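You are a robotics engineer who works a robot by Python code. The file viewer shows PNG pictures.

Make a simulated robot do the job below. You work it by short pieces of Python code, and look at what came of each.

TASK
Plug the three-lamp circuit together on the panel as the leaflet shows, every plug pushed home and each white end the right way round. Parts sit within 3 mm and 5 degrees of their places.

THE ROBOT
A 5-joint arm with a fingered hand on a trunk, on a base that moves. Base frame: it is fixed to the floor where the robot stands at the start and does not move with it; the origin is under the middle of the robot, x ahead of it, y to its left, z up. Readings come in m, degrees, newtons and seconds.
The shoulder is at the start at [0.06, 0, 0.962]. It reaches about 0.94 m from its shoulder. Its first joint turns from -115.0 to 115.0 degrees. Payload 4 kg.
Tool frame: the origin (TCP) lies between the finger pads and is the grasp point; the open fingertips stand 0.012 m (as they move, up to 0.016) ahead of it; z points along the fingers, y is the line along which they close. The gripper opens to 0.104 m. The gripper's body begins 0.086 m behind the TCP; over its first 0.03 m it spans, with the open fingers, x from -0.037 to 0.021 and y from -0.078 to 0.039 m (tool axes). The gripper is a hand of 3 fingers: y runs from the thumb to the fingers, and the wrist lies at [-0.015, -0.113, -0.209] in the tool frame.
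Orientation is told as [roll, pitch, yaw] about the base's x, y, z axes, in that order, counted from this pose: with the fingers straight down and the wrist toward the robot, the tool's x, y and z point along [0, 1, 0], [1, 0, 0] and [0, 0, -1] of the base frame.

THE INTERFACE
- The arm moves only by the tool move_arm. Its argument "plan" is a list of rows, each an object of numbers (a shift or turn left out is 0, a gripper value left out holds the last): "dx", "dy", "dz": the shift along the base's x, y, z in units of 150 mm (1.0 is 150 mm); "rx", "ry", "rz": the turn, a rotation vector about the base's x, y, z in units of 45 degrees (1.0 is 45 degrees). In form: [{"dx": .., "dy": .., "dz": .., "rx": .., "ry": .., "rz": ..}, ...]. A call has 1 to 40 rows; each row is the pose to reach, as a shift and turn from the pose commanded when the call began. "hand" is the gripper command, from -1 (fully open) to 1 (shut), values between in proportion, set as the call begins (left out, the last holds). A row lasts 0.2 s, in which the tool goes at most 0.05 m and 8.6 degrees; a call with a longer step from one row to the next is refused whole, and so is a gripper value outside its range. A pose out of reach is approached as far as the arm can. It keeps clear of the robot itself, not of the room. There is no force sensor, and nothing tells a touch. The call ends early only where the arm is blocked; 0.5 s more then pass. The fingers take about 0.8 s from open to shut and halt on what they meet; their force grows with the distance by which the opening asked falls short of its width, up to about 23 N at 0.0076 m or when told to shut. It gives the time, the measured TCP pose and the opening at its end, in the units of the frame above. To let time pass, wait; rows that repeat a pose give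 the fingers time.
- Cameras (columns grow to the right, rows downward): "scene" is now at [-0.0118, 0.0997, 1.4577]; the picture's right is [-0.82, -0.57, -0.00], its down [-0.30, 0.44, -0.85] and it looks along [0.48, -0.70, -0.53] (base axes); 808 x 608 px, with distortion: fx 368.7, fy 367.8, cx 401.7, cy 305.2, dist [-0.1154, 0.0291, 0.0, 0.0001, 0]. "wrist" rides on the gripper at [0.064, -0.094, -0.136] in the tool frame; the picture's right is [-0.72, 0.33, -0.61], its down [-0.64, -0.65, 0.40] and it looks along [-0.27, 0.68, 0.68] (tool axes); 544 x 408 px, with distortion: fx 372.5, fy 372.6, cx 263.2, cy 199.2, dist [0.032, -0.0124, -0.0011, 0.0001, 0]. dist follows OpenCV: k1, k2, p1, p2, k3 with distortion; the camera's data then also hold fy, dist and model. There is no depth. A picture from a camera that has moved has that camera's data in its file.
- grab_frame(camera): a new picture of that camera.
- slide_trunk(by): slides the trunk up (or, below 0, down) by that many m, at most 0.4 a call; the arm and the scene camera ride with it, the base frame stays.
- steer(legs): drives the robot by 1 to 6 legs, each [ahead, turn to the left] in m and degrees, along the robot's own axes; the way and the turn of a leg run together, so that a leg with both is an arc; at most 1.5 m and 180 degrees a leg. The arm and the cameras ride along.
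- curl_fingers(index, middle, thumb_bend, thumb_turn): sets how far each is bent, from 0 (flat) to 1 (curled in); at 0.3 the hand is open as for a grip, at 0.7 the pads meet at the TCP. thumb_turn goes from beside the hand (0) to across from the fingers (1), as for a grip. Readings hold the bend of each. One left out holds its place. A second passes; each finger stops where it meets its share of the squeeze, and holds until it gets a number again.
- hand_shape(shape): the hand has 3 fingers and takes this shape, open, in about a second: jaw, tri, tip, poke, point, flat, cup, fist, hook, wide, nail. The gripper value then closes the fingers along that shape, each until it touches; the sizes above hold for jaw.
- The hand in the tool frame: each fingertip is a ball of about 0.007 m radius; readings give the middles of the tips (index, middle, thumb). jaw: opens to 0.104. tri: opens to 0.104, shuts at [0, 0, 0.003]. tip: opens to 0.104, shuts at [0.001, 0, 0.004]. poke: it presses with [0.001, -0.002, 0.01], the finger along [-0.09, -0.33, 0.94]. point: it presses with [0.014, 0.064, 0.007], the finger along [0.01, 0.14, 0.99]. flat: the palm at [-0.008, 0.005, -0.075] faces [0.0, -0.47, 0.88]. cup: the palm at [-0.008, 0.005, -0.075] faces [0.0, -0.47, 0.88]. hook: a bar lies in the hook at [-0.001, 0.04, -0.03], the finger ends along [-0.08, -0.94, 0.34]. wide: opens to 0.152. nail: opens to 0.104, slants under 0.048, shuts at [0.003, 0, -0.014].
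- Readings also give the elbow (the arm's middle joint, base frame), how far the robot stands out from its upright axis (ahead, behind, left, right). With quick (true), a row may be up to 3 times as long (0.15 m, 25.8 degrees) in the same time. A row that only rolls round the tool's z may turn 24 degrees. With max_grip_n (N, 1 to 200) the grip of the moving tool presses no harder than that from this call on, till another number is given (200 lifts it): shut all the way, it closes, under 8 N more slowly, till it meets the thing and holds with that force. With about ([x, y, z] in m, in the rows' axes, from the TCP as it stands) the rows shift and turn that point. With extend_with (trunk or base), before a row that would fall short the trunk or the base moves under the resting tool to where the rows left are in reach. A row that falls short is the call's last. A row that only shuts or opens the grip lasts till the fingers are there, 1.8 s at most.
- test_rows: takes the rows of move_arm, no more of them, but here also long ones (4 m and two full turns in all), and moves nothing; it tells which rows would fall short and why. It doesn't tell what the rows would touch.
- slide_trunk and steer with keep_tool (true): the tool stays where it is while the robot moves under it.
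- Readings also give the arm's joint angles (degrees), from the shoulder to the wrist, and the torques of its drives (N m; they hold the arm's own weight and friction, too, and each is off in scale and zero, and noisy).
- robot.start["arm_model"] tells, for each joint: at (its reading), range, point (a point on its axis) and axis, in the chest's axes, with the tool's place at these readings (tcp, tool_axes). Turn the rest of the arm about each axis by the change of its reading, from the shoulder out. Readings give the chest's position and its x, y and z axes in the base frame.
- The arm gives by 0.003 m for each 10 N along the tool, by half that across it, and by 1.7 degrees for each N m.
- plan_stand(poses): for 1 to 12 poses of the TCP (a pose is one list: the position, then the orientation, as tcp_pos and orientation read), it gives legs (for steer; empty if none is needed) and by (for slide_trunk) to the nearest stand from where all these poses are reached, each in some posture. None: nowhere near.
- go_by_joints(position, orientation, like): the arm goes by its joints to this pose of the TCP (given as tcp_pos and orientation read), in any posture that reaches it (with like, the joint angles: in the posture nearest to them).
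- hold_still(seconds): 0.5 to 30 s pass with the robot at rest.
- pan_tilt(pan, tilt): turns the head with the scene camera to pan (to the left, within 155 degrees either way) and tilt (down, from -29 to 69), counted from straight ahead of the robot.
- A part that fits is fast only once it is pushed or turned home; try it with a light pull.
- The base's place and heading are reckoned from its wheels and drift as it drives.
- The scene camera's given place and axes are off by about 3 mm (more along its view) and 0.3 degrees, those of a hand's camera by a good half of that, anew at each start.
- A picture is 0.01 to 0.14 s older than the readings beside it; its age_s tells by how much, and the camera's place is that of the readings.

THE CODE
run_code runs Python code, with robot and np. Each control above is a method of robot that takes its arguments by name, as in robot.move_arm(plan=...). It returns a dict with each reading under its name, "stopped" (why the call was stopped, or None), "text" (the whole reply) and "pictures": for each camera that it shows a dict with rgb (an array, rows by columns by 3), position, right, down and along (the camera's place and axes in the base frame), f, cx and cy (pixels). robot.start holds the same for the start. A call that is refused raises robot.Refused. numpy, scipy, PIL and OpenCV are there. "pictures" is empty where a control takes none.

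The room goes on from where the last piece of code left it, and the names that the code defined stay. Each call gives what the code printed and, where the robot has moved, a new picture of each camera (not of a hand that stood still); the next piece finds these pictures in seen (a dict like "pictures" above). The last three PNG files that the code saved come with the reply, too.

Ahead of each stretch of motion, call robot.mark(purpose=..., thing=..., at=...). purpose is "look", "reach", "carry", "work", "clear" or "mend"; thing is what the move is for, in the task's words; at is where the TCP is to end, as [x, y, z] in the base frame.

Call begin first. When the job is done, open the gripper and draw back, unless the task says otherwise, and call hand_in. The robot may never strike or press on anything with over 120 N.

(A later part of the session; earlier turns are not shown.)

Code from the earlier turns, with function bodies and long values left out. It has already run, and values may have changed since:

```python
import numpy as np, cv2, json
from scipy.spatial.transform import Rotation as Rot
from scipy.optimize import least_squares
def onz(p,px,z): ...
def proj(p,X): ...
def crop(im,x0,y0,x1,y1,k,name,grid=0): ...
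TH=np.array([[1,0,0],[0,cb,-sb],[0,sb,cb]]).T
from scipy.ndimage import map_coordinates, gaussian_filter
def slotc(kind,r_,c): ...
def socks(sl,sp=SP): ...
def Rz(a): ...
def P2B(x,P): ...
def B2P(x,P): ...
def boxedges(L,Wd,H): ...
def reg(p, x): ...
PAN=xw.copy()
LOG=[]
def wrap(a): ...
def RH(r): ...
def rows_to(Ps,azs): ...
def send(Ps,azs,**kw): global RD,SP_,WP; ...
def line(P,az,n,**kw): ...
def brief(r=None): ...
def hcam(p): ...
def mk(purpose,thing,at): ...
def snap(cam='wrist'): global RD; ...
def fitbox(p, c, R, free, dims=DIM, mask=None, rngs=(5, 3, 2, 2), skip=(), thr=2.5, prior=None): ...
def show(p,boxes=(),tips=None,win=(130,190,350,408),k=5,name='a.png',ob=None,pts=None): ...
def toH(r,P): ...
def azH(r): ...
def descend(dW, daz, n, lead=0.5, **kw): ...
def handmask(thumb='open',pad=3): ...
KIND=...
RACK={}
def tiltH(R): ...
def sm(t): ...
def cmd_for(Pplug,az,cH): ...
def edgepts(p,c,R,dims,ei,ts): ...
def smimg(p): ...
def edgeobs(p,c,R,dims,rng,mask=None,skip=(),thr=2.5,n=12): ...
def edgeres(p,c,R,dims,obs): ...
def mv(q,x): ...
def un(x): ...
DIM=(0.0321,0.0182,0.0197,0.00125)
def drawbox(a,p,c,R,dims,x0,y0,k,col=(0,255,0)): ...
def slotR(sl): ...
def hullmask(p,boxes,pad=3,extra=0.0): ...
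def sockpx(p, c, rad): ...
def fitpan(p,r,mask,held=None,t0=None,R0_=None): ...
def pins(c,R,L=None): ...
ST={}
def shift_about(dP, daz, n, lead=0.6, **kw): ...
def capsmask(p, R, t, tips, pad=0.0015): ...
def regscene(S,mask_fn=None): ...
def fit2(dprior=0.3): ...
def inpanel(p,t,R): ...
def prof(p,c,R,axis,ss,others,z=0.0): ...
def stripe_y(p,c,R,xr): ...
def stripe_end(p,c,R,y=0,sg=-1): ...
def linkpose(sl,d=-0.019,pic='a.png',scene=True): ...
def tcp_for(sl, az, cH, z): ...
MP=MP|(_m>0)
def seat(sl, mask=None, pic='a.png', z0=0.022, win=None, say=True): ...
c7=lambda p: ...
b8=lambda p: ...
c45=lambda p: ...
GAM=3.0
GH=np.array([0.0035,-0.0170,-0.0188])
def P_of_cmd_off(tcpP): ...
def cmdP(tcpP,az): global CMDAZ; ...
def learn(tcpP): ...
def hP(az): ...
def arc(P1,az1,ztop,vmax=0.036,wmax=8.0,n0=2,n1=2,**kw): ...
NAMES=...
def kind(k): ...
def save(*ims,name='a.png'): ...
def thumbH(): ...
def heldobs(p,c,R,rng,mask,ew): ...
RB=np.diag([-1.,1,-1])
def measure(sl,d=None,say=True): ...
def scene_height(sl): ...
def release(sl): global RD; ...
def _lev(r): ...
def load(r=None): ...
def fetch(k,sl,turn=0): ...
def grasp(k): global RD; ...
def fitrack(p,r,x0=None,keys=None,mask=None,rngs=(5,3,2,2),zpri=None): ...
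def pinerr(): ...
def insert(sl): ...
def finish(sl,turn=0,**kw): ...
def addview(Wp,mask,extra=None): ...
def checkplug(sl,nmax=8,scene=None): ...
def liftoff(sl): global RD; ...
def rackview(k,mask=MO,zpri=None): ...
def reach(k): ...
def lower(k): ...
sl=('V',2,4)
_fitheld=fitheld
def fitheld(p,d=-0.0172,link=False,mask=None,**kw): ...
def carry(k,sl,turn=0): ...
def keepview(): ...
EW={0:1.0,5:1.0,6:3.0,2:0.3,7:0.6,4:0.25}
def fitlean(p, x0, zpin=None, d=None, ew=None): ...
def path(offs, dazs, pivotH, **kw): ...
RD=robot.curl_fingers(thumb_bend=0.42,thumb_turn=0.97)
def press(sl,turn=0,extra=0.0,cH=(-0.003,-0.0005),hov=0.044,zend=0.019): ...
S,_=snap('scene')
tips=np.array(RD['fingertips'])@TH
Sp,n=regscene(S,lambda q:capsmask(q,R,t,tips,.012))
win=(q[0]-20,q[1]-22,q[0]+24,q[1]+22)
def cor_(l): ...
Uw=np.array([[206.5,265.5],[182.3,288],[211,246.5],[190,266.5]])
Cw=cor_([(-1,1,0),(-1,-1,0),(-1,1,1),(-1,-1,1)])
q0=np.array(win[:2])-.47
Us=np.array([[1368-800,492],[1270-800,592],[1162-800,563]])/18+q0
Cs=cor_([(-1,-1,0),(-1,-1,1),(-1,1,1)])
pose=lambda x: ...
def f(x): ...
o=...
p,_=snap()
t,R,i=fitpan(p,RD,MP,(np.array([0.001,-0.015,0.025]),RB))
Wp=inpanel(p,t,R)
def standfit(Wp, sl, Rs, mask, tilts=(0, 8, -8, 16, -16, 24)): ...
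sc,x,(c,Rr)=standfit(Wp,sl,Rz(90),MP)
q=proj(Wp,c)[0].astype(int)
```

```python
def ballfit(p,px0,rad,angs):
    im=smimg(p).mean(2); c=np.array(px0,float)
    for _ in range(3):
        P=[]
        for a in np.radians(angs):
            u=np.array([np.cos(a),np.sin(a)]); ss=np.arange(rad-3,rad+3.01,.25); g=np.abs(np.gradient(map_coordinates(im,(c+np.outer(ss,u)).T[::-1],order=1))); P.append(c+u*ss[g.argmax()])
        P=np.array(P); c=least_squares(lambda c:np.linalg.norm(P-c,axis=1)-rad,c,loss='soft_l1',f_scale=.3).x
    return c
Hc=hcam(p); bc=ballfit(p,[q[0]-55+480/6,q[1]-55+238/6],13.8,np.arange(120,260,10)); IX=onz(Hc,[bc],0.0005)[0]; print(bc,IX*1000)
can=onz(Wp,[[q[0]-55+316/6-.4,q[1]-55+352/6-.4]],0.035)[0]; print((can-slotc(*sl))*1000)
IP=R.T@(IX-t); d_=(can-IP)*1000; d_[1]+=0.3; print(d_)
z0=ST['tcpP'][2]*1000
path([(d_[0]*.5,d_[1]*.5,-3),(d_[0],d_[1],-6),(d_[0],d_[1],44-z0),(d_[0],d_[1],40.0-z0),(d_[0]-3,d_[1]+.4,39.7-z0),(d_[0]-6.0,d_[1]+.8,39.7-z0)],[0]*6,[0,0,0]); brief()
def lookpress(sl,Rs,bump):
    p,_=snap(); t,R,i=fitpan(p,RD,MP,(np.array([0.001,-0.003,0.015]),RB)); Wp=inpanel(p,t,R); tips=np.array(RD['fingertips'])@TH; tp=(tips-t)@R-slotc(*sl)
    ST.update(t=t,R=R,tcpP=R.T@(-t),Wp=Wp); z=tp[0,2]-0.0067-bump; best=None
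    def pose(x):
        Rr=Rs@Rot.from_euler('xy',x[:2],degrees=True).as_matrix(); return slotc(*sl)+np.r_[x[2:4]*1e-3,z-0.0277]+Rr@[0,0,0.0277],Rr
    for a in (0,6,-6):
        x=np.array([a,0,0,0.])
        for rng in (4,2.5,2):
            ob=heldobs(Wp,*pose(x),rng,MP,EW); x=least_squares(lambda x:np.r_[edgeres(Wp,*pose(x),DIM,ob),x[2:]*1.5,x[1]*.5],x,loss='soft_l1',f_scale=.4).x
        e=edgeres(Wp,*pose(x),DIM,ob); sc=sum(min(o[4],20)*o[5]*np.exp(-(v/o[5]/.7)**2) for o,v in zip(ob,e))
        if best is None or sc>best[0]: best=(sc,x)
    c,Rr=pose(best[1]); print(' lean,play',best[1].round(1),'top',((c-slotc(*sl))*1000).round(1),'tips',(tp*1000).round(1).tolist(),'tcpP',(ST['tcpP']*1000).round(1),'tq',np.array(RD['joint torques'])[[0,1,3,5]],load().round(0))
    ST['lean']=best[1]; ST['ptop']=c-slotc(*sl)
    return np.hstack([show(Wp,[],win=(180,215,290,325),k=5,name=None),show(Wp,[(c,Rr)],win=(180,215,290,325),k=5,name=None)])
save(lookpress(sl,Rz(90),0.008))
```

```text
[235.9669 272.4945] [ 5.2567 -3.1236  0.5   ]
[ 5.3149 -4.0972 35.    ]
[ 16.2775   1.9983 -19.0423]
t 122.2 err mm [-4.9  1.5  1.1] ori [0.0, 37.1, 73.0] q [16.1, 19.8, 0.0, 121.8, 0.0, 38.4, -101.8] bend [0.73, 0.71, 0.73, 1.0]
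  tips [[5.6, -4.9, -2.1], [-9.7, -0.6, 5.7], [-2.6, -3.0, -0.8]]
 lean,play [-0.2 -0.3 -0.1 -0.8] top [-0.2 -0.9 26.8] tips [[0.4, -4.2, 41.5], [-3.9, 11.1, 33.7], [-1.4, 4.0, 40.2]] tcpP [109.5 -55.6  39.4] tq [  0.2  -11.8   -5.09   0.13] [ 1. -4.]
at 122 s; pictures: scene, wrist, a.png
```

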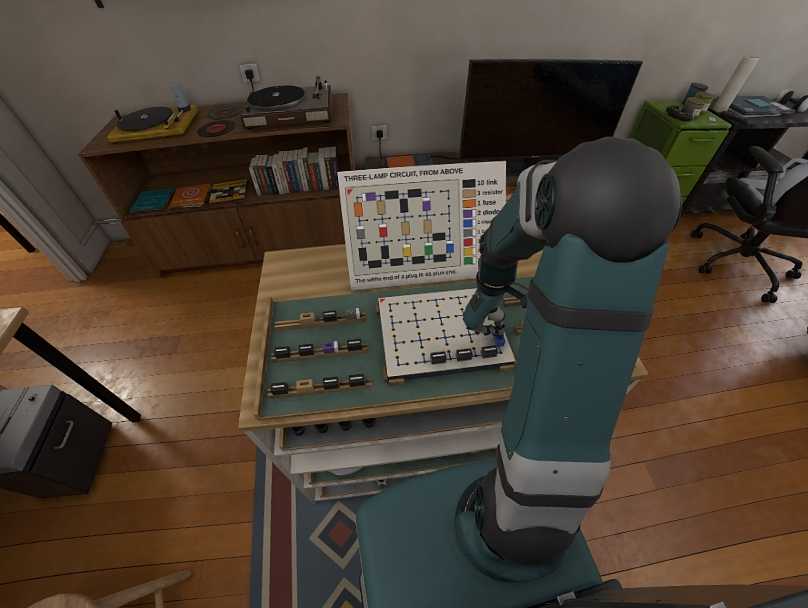

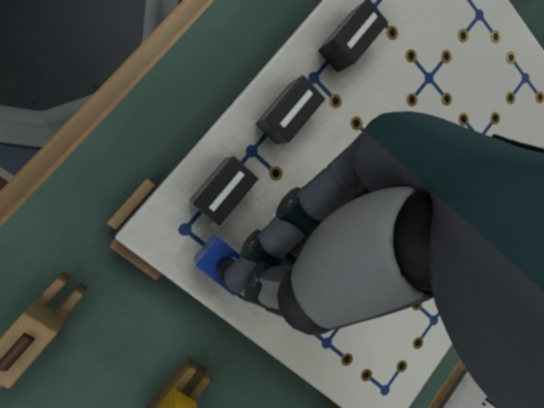

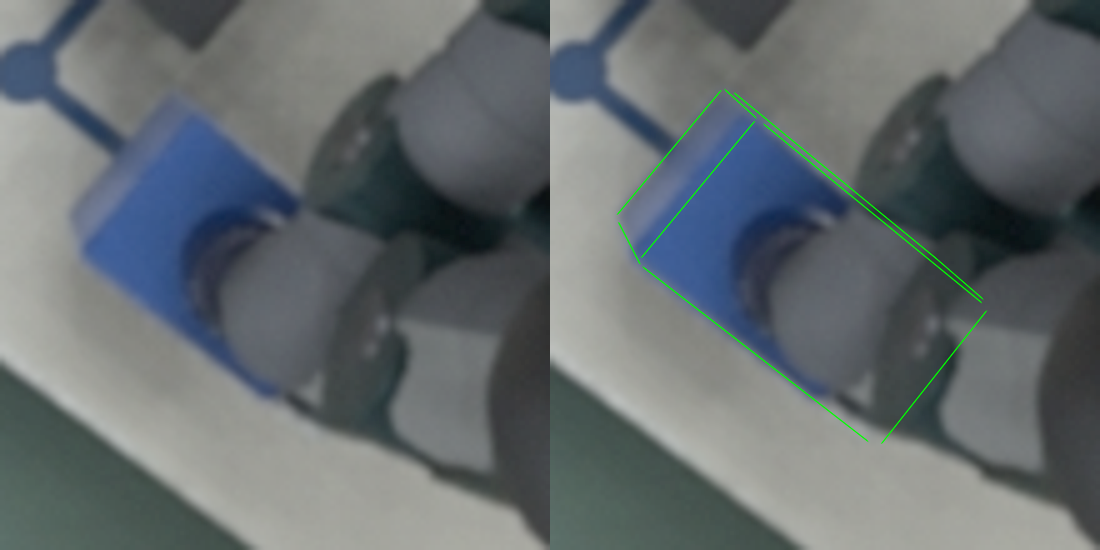

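```python
import inspect
sl=('V',2,4)
save(lookpress(sl,Rz(90),0.008))
```

```text
 lean,play [-0.2 -0.8 -0.1 -0.7] top [-0.2 -1.1 26.8] tips [[0.4, -4.2, 41.5], [-3.9, 11.1, 33.7], [-1.4, 4.0, 40.2]] tcpP [109.5 -55.6  39.4] tq [  0.2  -11.8   -5.09   0.13] [ 1. -4.]
at 122 s; pictures: a.png
```

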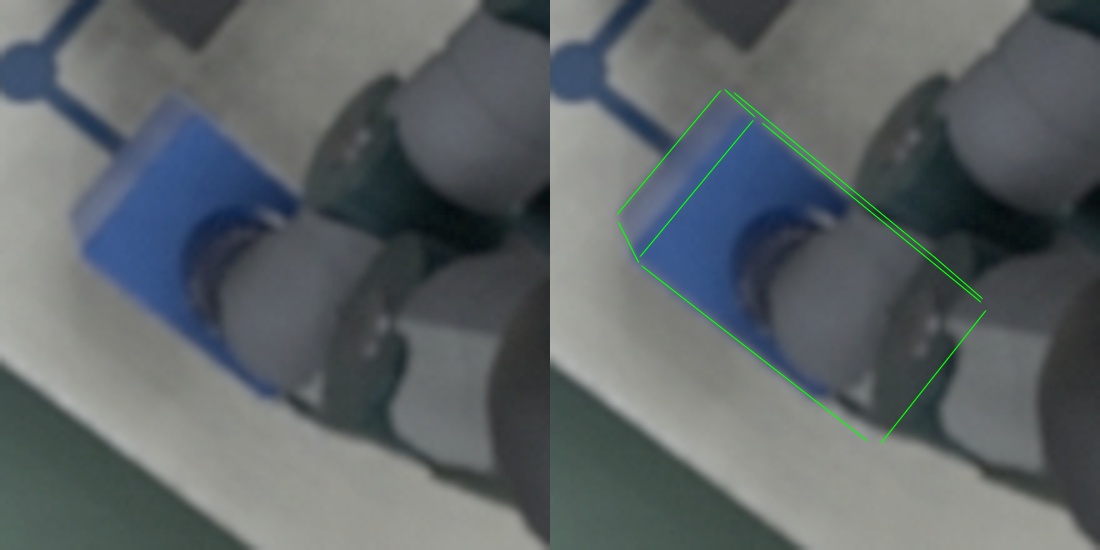

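```python
Wp=ST['Wp']; tips=np.array(RD['fingertips'])@TH; tp=(tips-ST['t'])@ST['R']
print(RD['fingertips'],RD['bend'],(tips*1000).round(1))
import cv2
im=np.ascontiguousarray(Wp['rgb']).copy(); k=2
im=cv2.resize(im,None,fx=k,fy=k,interpolation=cv2.INTER_CUBIC)
for q,c,P in zip(proj(Wp,tp),[(255,0,0),(0,255,0),(0,0,255)],tp):
    r=0.007*372/((P-Wp['position'])@Wp['along'])
    cv2.circle(im,tuple(((q+.5)*k).astype(int).tolist()),int(r*k),c,1)
save(im)
print(Wp['position'], TH, GH)
```

```text
[[0.0056, -0.0052, 0.0013], [-0.0097, 0.003, 0.0049], [-0.0026, -0.0029, 0.0012]] [0.73, 0.71, 0.73, 1.0] [[ 5.6 -4.9 -2.1]
 [-9.7 -0.6  5.7]
 [-2.6 -3.  -0.8]]
[ 0.1024 -0.1199  0.2041] [[ 1.      0.      0.    ]
 [ 0.      0.7986  0.6018]
 [ 0.     -0.6018  0.7986]] [ 0.0035 -0.017  -0.0188]
at 122 s; pictures: a.png
```

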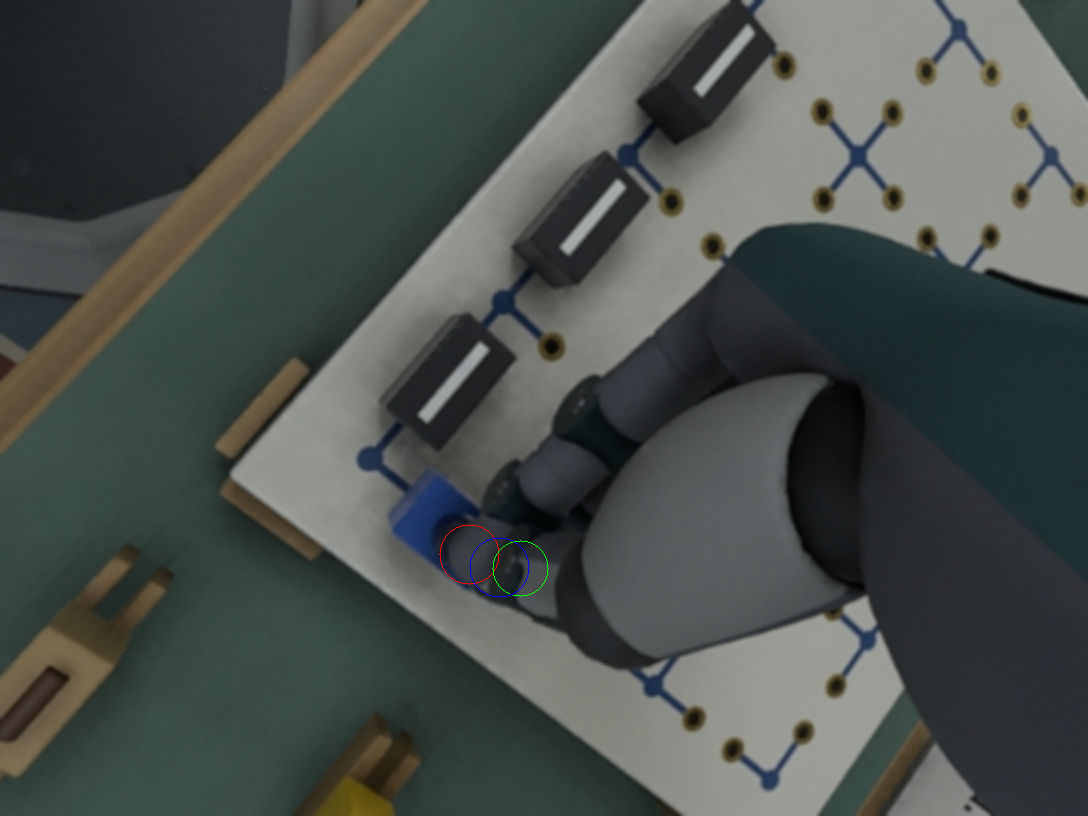

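```python
mk('work','press the capacitor home',P2B(PAN,ST['tcpP']+[0,0,-0.012]))
path([(-0.2,0.1,-2.5),(-0.5,0.2,-5),(-0.6,0.2,-6.5)],[0,0,0],[0,0,0]); brief()
save(lookpress(sl,Rz(90),0.008))
```

```text
t 123.2 err mm [-3.   2.6  4.3] ori [-0.4, 37.1, 72.9] q [15.9, 20.4, 0.0, 121.8, 0.0, 37.6, -101.6] bend [0.74, 0.71, 0.73, 1.0]
  tips [[4.9, -5.7, -5.1], [-13.5, -0.5, 2.9], [-3.7, -2.0, -0.9]]
 lean,play [ 0.4 -0.6 -0.1 -0. ] top [ 0.1 -0.3 25.5] tips [[0.1, -1.7, 40.2], [-5.0, 16.7, 32.4], [-3.6, 6.9, 36.1]] tcpP [108.4 -53.8  35.2] tq [ 0.24 -8.74 -2.38  0.3 ] [2. 4.]
at 123 s; pictures: scene, wrist, a.png
```

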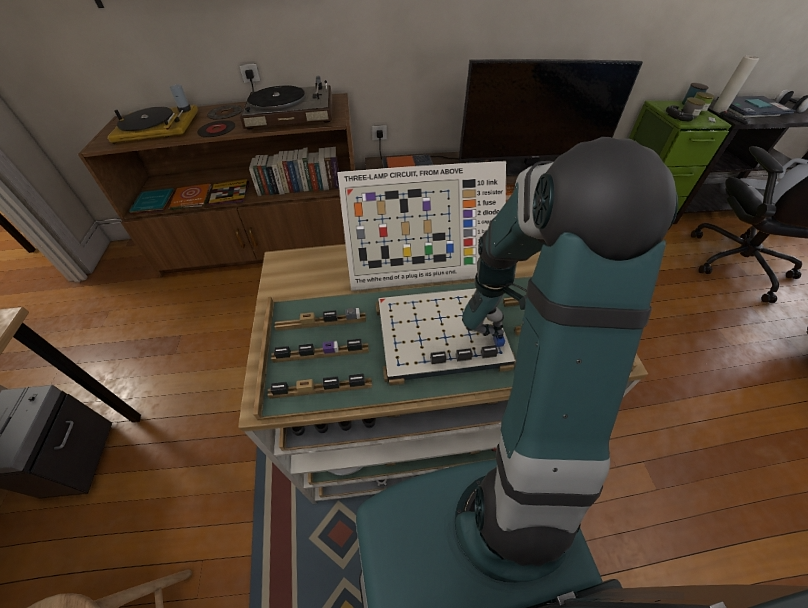

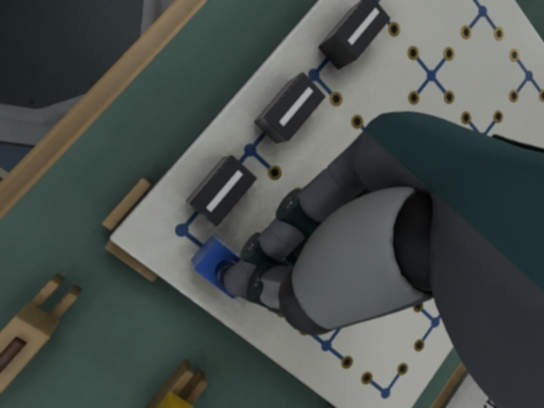

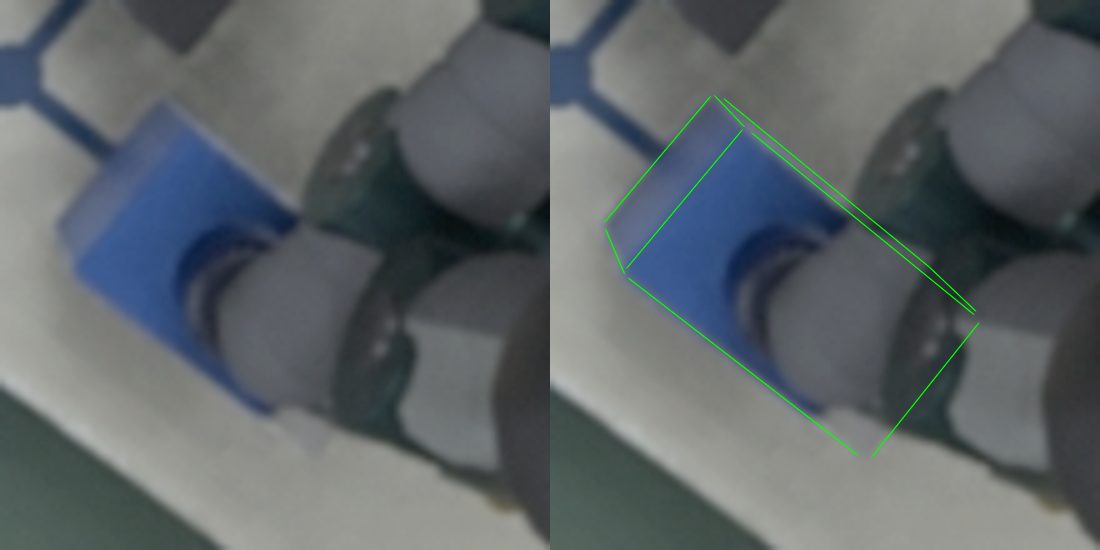

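```python
path([(0,-1.8,-1.5),(0,-3.2,-4),(0,-3.8,-6)],[0,0,0],[0,0,0]); brief()
save(lookpress(sl,Rz(90),0.008))
```

```text
t 124.2 err mm [-1.7  2.4  6.7] ori [-0.6, 37.1, 72.9] q [15.8, 20.6, 0.0, 122.5, 0.0, 36.4, -101.7] bend [0.74, 0.71, 0.73, 1.0]
  tips [[4.9, -5.7, -5.1], [-11.2, -0.4, 3.6], [-3.7, -2.0, -0.9]]
 lean,play [-0.5 -0.9 -0.2 -0.4] top [-0.4 -0.8 21.1] tips [[-0.5, -3.6, 35.8], [-5.8, 12.6, 27.3], [-4.2, 5.1, 31.6]] tcpP [107.8 -55.6  30.7] tq [ 1.19 -5.74 -0.6   0.88] [ 4. 10.]
at 124 s; pictures: scene, wrist, a.png
```

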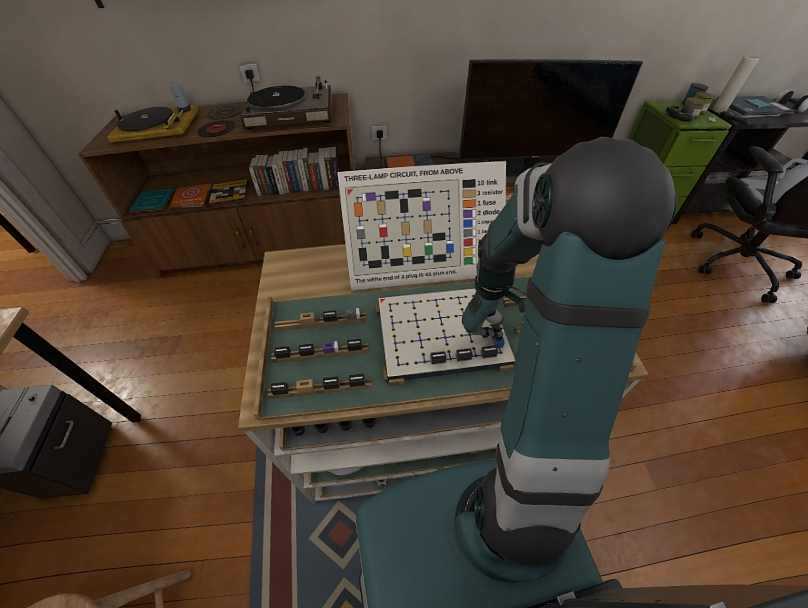

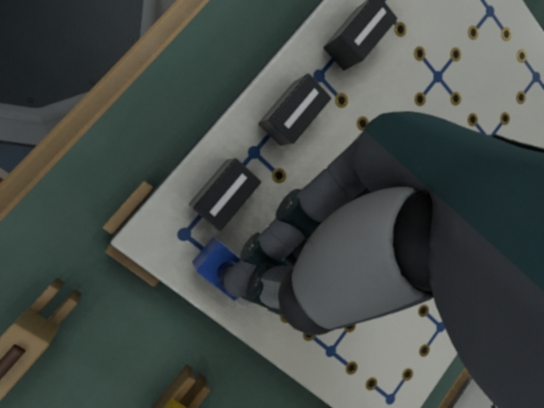

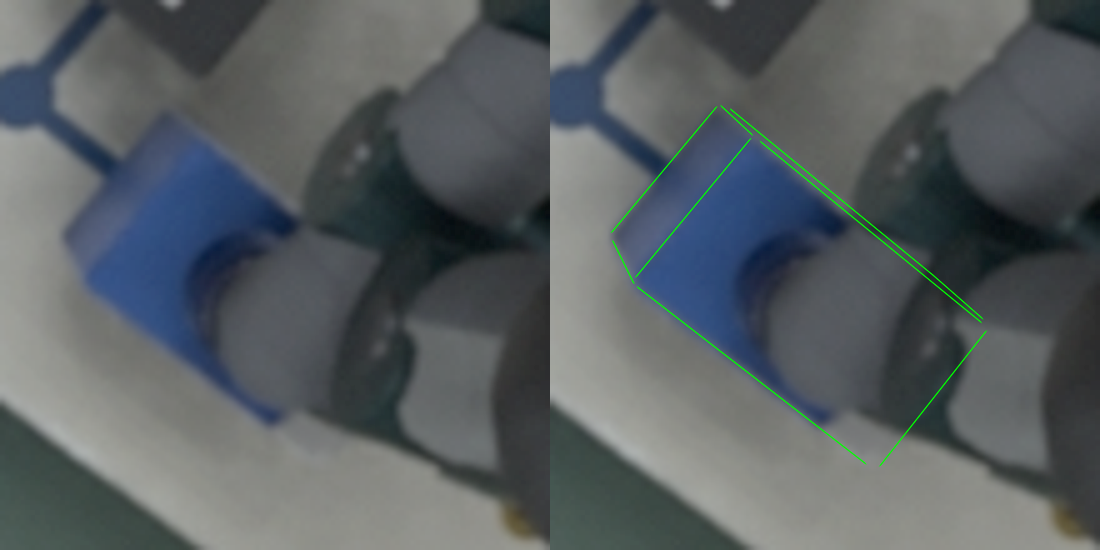

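```python
path([(0.1,-0.4,-3),(0.2,-0.8,-5.5)],[0,0],[0,0,0]); brief()
save(lookpress(sl,Rz(90),0.008))
```

```text
t 124.8 err mm [-0.7  1.2 10.4] ori [-0.9, 37.1, 72.7] q [15.8, 20.7, 0.0, 122.7, 0.0, 35.8, -101.6] bend [0.74, 0.72, 0.73, 1.0]
  tips [[5.3, -6.3, -6.1], [-11.4, -0.2, 2.3], [-3.7, -2.0, -0.9]]
 lean,play [-0.3 -0.8 -0.3 -0.4] top [-0.5 -0.8 20.7] tips [[-0.6, -4.1, 35.4], [-6.6, 12.7, 27.2], [-4.9, 4.9, 30.3]] tcpP [107.1 -55.8  29.3] tq [ 1.28 -1.67  2.74  1.33] [ 6. 20.]
at 125 s; pictures: scene, wrist, a.png
```

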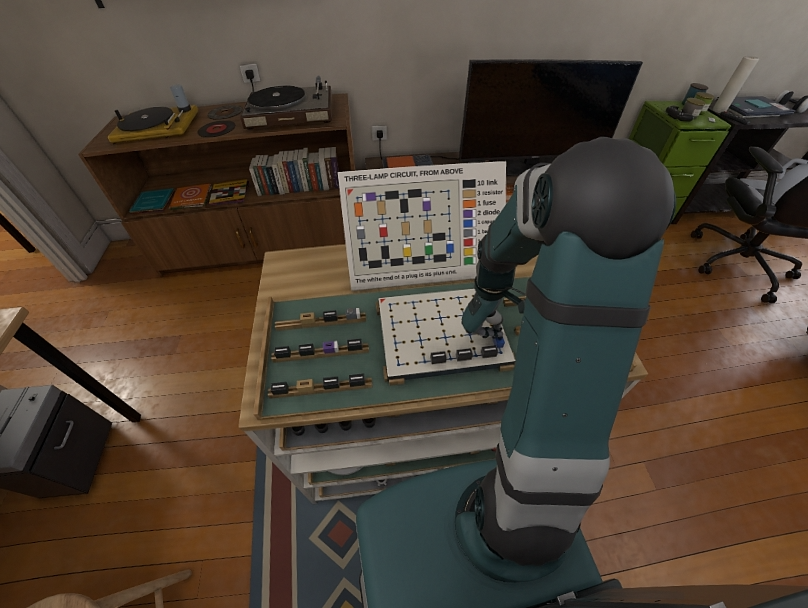

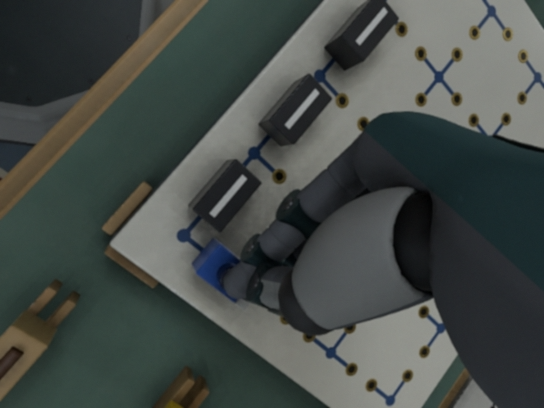

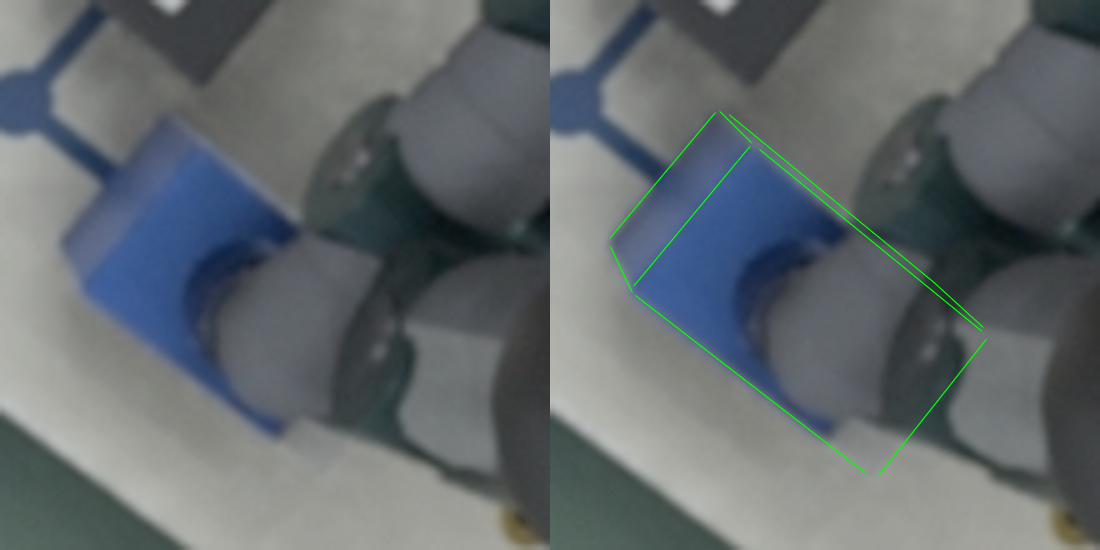

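```python
b=seat(sl); print([(round(e,2),o[4],round(o[5],2)) for o,e in zip(b[2]['ob'],b[2]['e'])])
```

```text
top z 17.8 n 45 0.17 tcpP [107.1 -55.8  29.3] tips over slot [[-0.6, -4.2, 35.4], [-6.6, 12.7, 27.1]] tq [ 1.28 -1.67  2.74  1.33]
[(np.float64(0.25), np.float64(19.833262052053346), 1.0), (np.float64(0.06), np.float64(19.67537231584024), 1.0), (np.float64(0.07), np.float64(19.228926797748468), 1.0), (np.float64(0.02), np.float64(19.093899406642823), 1.0), (np.float64(0.08), np.float64(18.649308014448348), 1.0), (np.float64(0.01), np.float64(18.481172879434588), 1.0), (np.float64(0.15), np.float64(19.673879759022885), 1.0), (np.float64(0.15), np.float64(20.606973299228667), 1.0), (np.float64(0.19), np.float64(21.797349915697648), 1.0), (np.float64(0.24), np.float64(23.595543068359444), 1.0), (np.float64(0.25), np.float64(13.092477367497064), 0.4), (np.float64(0.15), np.float64(10.783409733088515), 0.4), (np.float64(0.16), np.float64(10.267416813439974), 0.4), (np.float64(0.15), np.float64(9.450764710031294), 0.4), (np.float64(0.09), np.float64(10.215769851898047), 0.4), (np.float64(0.09), np.float64(9.126694963186551), 0.4), (np.float64(0.13), np.float64(9.43029163898258), 0.4), (np.float64(0.11), np.float64(7.335060855735707), 0.4), (np.float64(0.19), np.float64(5.646346175536017), 0.4), (np.float64(0.21), np.float64(5.663284402191973), 0.4), (np.float64(0.17), np.float64(6.10939055608636), 0.4), (np.float64(0.29), np.float64(6.505626501172456), 0.4), (np.float64(0.3), np.float64(6.824534622209801), 0.4), (np.float64(0.27), np.float64(6.584373971283395), 0.4), (np.float64(0.19), np.float64(6.499746807065595), 0.4), (np.float64(-0.24), np.float64(30.888902254469894), 1.0), (np.float64(-0.2), np.float64(27.7095800107143), 1.0), (np.float64(-0.2), np.float64(25.151926859181735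), 1.0), (np.float64(-0.26), np.float64(24.744906598989246), 1.0), (np.float64(-0.19), np.float64(24.676004748756498), 1.0), (np.float64(0.05), np.float64(16.895175367626717), 1.0), (np.float64(-1.18), np.float64(7.977129237022771), 1.0), (np.float64(-0.62), np.float64(7.431353848295769), 1.0), (np.float64(-0.16), np.float64(11.505640182172924), 1.0), (np.float64(-0.2), np.float64(16.3985745704617), 1.0), (np.float64(-0.03), np.float64(12.896666442298859), 1.0), (np.float64(-0.14), np.float64(12.227530934798136), 1.0), (np.float64(-0.17), np.float64(13.934836790501807), 1.0), (np.float64(0.0), np.float64(13.120297466038872), 1.0), (np.float64(-0.58), np.float64(21.13839274981667), 1.0), (np.float64(-0.37), np.float64(18.972783807523538), 1.0), (np.float64(-0.07), np.float64(21.6011363209892), 1.0), (np.float64(0.06), np.float64(7.601584125425257), 0.4), (np.float64(0.24), np.float64(8.209796629893837), 0.4), (np.float64(0.29), np.float64(8.739885826749477), 0.4)]
at 125 s; pictures: a.png
```

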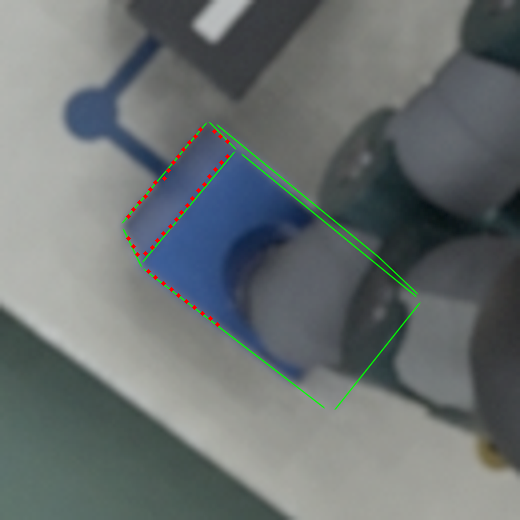

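```python
Wp=liftoff(sl); brief()
print(checkplug(sl))
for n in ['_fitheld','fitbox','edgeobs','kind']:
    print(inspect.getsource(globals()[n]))
seenb=set()
for P,a,r in LOG:
    key=tuple(np.round(r['bend'],2))
    if key not in seenb:
        seenb.add(key); print(r['clock'],key,(np.array(r['fingertips'])@TH*1000).round(1).tolist())
print(GAM)
```

```text
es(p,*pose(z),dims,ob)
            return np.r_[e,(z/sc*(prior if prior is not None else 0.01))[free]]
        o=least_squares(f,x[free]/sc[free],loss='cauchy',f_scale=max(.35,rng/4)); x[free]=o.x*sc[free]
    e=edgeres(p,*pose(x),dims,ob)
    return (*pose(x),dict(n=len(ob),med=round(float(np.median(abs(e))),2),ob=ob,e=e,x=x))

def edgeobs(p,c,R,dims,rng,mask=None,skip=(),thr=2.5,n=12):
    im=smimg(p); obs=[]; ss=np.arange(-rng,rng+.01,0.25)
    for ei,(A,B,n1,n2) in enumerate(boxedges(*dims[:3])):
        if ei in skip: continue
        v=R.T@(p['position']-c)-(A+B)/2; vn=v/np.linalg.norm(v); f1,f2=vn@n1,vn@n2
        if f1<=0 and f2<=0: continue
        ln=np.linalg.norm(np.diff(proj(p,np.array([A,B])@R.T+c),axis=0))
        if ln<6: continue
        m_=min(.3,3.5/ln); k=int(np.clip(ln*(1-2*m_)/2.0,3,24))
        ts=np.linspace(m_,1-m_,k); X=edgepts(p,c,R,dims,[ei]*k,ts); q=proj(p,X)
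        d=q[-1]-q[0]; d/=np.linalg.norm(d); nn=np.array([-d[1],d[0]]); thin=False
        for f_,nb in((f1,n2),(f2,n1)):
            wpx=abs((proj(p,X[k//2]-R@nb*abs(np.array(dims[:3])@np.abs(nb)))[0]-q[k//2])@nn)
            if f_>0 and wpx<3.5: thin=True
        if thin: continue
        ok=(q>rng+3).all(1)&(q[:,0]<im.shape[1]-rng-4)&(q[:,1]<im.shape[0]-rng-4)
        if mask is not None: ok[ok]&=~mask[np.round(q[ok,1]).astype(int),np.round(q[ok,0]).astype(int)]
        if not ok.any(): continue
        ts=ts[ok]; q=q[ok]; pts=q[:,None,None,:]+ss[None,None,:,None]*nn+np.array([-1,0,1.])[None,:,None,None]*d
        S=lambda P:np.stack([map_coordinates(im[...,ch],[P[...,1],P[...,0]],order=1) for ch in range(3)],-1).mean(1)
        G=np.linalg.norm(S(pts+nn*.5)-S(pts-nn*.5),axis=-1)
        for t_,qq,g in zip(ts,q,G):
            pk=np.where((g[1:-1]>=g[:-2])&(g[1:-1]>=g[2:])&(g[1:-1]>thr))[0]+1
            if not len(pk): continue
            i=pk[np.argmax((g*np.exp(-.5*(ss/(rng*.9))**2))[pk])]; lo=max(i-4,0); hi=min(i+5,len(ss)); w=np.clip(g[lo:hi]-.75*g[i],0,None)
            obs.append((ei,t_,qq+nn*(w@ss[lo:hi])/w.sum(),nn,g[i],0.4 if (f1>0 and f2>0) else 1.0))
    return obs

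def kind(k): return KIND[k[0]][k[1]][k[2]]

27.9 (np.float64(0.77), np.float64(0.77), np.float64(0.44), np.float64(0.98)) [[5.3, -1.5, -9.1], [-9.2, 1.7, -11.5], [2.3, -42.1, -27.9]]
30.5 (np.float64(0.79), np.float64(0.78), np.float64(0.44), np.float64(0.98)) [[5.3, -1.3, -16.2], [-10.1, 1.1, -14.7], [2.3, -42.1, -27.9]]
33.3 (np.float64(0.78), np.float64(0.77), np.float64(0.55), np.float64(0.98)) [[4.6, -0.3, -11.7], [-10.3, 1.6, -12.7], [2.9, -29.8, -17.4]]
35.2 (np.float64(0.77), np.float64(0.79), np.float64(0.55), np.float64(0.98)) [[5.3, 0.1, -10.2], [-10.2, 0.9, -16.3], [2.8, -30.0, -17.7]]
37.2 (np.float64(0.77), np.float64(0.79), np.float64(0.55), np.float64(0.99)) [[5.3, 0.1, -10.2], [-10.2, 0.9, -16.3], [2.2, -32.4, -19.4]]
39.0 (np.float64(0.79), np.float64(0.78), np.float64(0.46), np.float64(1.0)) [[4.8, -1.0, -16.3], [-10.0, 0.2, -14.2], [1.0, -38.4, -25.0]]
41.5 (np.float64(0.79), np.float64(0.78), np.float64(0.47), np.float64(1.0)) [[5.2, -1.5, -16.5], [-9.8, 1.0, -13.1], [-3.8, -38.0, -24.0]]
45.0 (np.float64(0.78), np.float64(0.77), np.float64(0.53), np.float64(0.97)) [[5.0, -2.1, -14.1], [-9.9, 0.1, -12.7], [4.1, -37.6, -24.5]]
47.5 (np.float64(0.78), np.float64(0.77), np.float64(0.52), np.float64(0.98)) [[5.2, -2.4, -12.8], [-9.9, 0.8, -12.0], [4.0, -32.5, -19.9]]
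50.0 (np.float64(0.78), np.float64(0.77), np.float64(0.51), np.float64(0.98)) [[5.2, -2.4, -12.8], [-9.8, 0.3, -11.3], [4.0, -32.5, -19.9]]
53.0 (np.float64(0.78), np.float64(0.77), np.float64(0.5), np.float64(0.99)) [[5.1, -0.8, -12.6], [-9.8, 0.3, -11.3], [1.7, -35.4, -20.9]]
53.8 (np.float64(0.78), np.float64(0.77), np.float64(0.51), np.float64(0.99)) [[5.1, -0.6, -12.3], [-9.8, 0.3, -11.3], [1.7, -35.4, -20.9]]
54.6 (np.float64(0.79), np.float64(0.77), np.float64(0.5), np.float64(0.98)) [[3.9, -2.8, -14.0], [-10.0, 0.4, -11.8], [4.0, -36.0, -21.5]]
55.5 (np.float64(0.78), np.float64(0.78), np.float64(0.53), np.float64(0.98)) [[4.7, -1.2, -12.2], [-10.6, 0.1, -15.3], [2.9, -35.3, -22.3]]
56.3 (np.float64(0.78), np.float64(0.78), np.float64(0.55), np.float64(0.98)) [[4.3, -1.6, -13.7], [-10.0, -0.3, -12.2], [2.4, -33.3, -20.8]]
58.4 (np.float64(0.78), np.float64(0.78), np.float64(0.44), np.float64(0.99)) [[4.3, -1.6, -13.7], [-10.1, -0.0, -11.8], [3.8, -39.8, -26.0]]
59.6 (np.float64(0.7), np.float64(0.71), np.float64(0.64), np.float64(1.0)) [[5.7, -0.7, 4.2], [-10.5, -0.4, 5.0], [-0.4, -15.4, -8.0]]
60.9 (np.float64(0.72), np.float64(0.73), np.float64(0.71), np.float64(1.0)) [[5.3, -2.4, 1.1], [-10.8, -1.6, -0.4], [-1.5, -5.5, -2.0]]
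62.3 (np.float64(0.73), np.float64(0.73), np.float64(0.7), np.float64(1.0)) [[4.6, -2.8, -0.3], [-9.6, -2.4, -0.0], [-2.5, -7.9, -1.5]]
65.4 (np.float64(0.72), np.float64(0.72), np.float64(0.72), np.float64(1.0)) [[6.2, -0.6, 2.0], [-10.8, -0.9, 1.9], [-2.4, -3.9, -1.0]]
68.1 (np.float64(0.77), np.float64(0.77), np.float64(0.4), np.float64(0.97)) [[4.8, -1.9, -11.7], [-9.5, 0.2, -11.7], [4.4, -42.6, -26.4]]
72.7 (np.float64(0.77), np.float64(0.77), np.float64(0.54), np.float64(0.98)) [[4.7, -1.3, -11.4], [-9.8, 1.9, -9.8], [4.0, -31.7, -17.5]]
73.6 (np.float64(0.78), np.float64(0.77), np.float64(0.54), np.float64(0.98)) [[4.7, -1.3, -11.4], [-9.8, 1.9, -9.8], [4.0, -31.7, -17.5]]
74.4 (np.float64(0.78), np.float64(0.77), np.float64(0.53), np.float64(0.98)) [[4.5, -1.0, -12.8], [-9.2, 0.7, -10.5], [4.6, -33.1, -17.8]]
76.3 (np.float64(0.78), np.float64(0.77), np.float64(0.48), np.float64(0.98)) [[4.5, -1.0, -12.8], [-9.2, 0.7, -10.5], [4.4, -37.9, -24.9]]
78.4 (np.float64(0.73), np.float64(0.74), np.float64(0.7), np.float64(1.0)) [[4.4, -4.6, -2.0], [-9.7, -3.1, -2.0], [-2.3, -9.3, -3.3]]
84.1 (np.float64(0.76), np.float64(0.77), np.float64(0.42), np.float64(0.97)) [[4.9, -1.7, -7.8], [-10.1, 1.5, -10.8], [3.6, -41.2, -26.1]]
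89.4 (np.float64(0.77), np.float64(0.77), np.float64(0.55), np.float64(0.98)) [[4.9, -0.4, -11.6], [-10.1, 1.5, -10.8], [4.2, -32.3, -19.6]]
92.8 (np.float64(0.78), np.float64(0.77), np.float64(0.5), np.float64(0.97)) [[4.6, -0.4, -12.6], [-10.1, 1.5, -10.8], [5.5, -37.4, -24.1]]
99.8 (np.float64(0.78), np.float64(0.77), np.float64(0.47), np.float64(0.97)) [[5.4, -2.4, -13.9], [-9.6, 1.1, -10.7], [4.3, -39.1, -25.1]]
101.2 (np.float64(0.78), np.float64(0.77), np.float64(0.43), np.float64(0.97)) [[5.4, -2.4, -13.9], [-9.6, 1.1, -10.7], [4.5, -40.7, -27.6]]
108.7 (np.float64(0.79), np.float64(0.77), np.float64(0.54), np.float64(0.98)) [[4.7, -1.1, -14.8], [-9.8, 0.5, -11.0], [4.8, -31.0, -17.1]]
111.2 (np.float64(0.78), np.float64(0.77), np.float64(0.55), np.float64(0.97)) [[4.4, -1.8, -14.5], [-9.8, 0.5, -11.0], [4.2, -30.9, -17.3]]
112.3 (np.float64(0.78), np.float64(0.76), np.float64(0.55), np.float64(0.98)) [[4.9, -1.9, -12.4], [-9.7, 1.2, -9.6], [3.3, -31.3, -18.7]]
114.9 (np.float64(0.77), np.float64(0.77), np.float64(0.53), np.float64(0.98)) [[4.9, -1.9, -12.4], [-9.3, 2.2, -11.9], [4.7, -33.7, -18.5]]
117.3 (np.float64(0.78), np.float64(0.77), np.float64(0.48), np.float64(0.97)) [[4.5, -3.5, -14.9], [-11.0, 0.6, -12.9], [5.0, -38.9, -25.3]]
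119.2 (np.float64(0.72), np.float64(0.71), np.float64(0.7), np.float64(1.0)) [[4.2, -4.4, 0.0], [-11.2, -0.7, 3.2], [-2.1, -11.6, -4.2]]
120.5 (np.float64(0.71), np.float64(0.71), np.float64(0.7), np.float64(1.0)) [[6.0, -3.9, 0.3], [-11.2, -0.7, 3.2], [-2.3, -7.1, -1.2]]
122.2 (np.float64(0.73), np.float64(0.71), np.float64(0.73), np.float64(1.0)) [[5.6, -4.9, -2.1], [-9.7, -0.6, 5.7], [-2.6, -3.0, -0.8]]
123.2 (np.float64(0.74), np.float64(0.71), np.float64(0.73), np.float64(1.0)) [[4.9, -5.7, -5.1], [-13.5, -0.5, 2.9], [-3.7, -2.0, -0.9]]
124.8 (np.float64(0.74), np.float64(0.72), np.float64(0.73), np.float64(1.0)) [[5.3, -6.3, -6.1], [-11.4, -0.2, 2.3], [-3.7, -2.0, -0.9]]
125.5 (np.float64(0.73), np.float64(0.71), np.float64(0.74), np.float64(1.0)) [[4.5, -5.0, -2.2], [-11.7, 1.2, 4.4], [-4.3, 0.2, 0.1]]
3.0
at 127 s; pictures: scene, wrist
```

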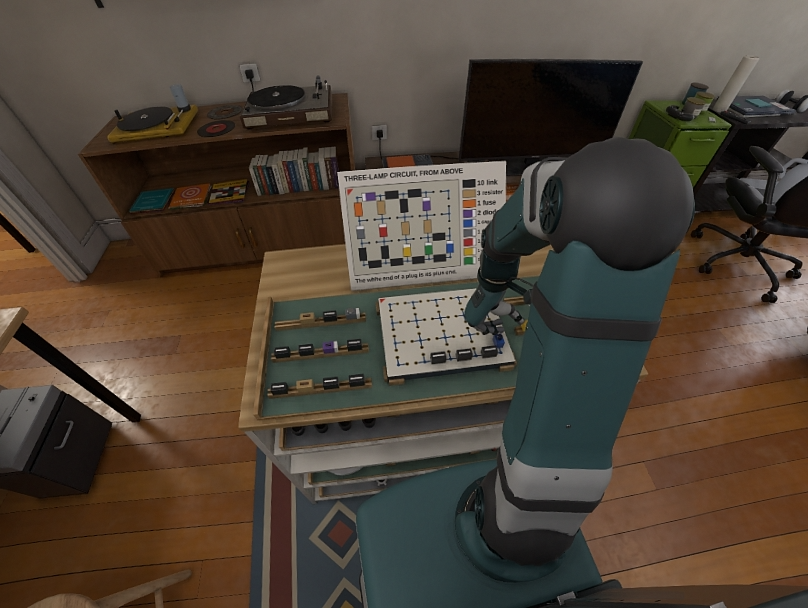

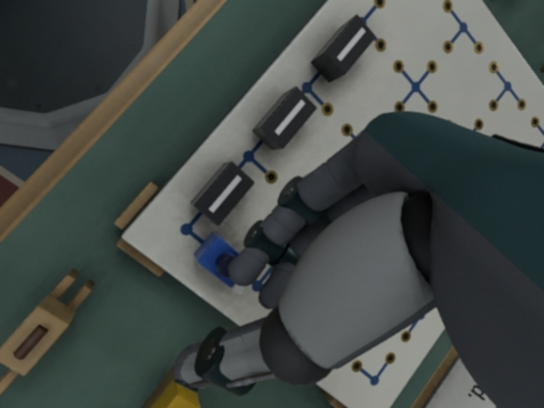

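```python
brief(); print(checkplug(sl)); print(ST['tcpP'], EW)
print({k:(v*1000).round(1).tolist() for k,v in RACK.items()})
```

```text
t 126.8 err mm [-3.6  2.5  0.8] ori [-0.2, 37.0, 73.1] q [16.1, 17.4, 0.0, 122.1, 0.0, 40.5, -101.9] bend [0.74, 0.77, 0.45, 0.97]
  tips [[4.4, -0.3, -2.8], [-9.7, 0.9, -11.1], [4.5, -38.7, -24.8]]
{'gap': np.float64(-2.9), 'sd': np.float64(2.21), 'xy': [-0.1, 0.0], 'turn': [-0.2, -0.6, 0.2], 'views': 1}
[ 0.1091 -0.0589  0.0545] {0: 1.0, 5: 1.0, 6: 3.0, 2: 0.3, 7: 0.6, 4: 0.25}
{('L', 0, 1): [-312.5, 70.1, 8.0], ('L', 0, 2): [-258.8, 70.1, 8.0], ('L', 0, 3): [-205.1, 70.1, 8.0], ('L', 1, 0): [-366.2, -20.1, 8.0], ('L', 1, 1): [-312.5, -20.1, 8.0], ('L', 1, 2): [-258.8, -20.1, 8.0], ('L', 1, 3): [-205.1, -20.1, 8.0], ('L', 2, 0): [-366.2, -110.1, 8.0], ('L', 2, 1): [-312.5, -110.1, 8.0], ('L', 2, 2): [-258.8, -110.1, 8.0], ('L', 2, 3): [-205.1, -110.1, 8.0], ('R', 0, 2): [312.5, 70.1, 8.0], ('R', 1, 0): [205.1, -20.1, 8.0], ('R', 1, 3): [366.2, -20.1, 8.0], ('R', 2, 0): [205.1, -110.1, 8.0], ('R', 2, 2): [312.5, -110.1, 8.0], ('R', 2, 3): [366.2, -110.1, 8.0]}
at 127 s; pictures: none, as the robot has not moved
```

```python
Hc=hcam(ST['p']) if 'p' in ST else None
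def rayH(px):
    K=np.array([[Hc['f'],0,Hc['cx']],[0,Hc.get('fy',Hc['f']),Hc['cy']],[0,0,1]])
    n=cv2.undistortPoints(np.array([[px]],float),K,np.array(Hc['dist']))[0,0]
    return Hc['right']*n[0]+Hc['down']*n[1]+Hc['along']
print(Hc['position'])
for nm,px,xs in (('tip',(235,277),(5.5,)),('DIP',(248.5,244),(13,14.5)),('PIP',(285,203),(14,16))):
    d=rayH(px)
    for x in xs:
        P=Hc['position']+d*(x*1e-3-Hc['position'][0])/d[0]; print(nm,x,(P*1000).round(1))
save(cv2.resize(np.ascontiguousarray(ST['p']['rgb'][160:340,180:360]),None,fx=5,fy=5,interpolation=cv2.INTER_CUBIC))
```

```text
[ 0.064   0.0068 -0.1648]
tip 5.5 [ 5.5 -4.7 -3. ]
DIP 13 [ 13.   10.3 -10.8]
DIP 14.5 [ 14.5  10.2 -15.3]
PIP 14 [ 14.   33.3 -17. ]
PIP 16 [ 16.   32.2 -22.9]
at 127 s; pictures: a.png
```

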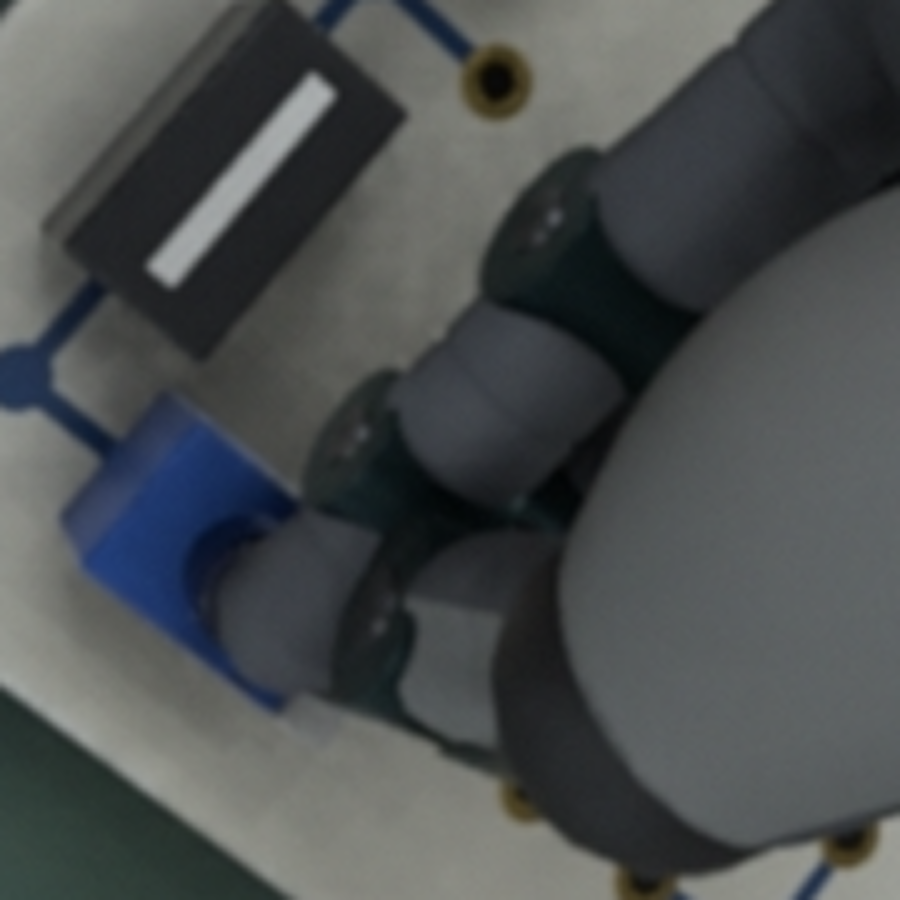

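```python
def fitheld(p,d=-0.0172,link=False,mask=None,**kw):
    kw.setdefault('c0',(GH[0],-0.0165))
    c,R,i=_fitheld(p,d,link=link,mask=mask,**kw)
    if not link:
        b=c+R@[0,0,-DIM[2]]; R=R@Rot.from_euler('y',1.2,degrees=True).as_matrix(); c=b-R@[0,0,-DIM[2]]
    return c,R,i
print(NAMES, KIND)
GH[0]=0.0075; GH[1]=-0.0168
k=('R',1,3); sl=('V',2,3); print(kind(k))
a=reach(k); save(a)
```

```text
{'link': 'link', 'res': 'resistor', 'bat': 'battery', 'diode': 'diode', 'yel': 'yellow lamp', 'cap': 'capacitor', 'green': 'green lamp', 'fuse': 'fuse', 'red': 'red lamp'} {'L': [[None, 'res', 'link', 'bat'], ['link', 'link', 'diode', 'link'], ['link', 'res', 'link', 'link']], 'R': [['link', 'link', 'diode', None], ['yel', 'cap', None, 'green'], ['res', 'link', 'fuse', 'red']]}
green
t 130.4 err mm [-3.3  1.6  2.1] ori [0.1, 37.1, -20.1] q [45.0, 51.0, 0.0, 69.2, 0.0, 59.9, -37.5] bend [0.78, 0.77, 0.46, 0.97]
  tips [[4.6, -1.6, -13.8], [-9.7, 0.9, -11.1], [4.5, -38.7, -24.8]]
 rack fit [-0.5  0.1  0.1  0.3] 216 0 0.19 | plug [  4.9 -18.7  17.5] own shift [-0.   0.1] lean [-0.1  0.1  3.3] 87 0.18
at 130 s; pictures: scene, wrist, a.png
```

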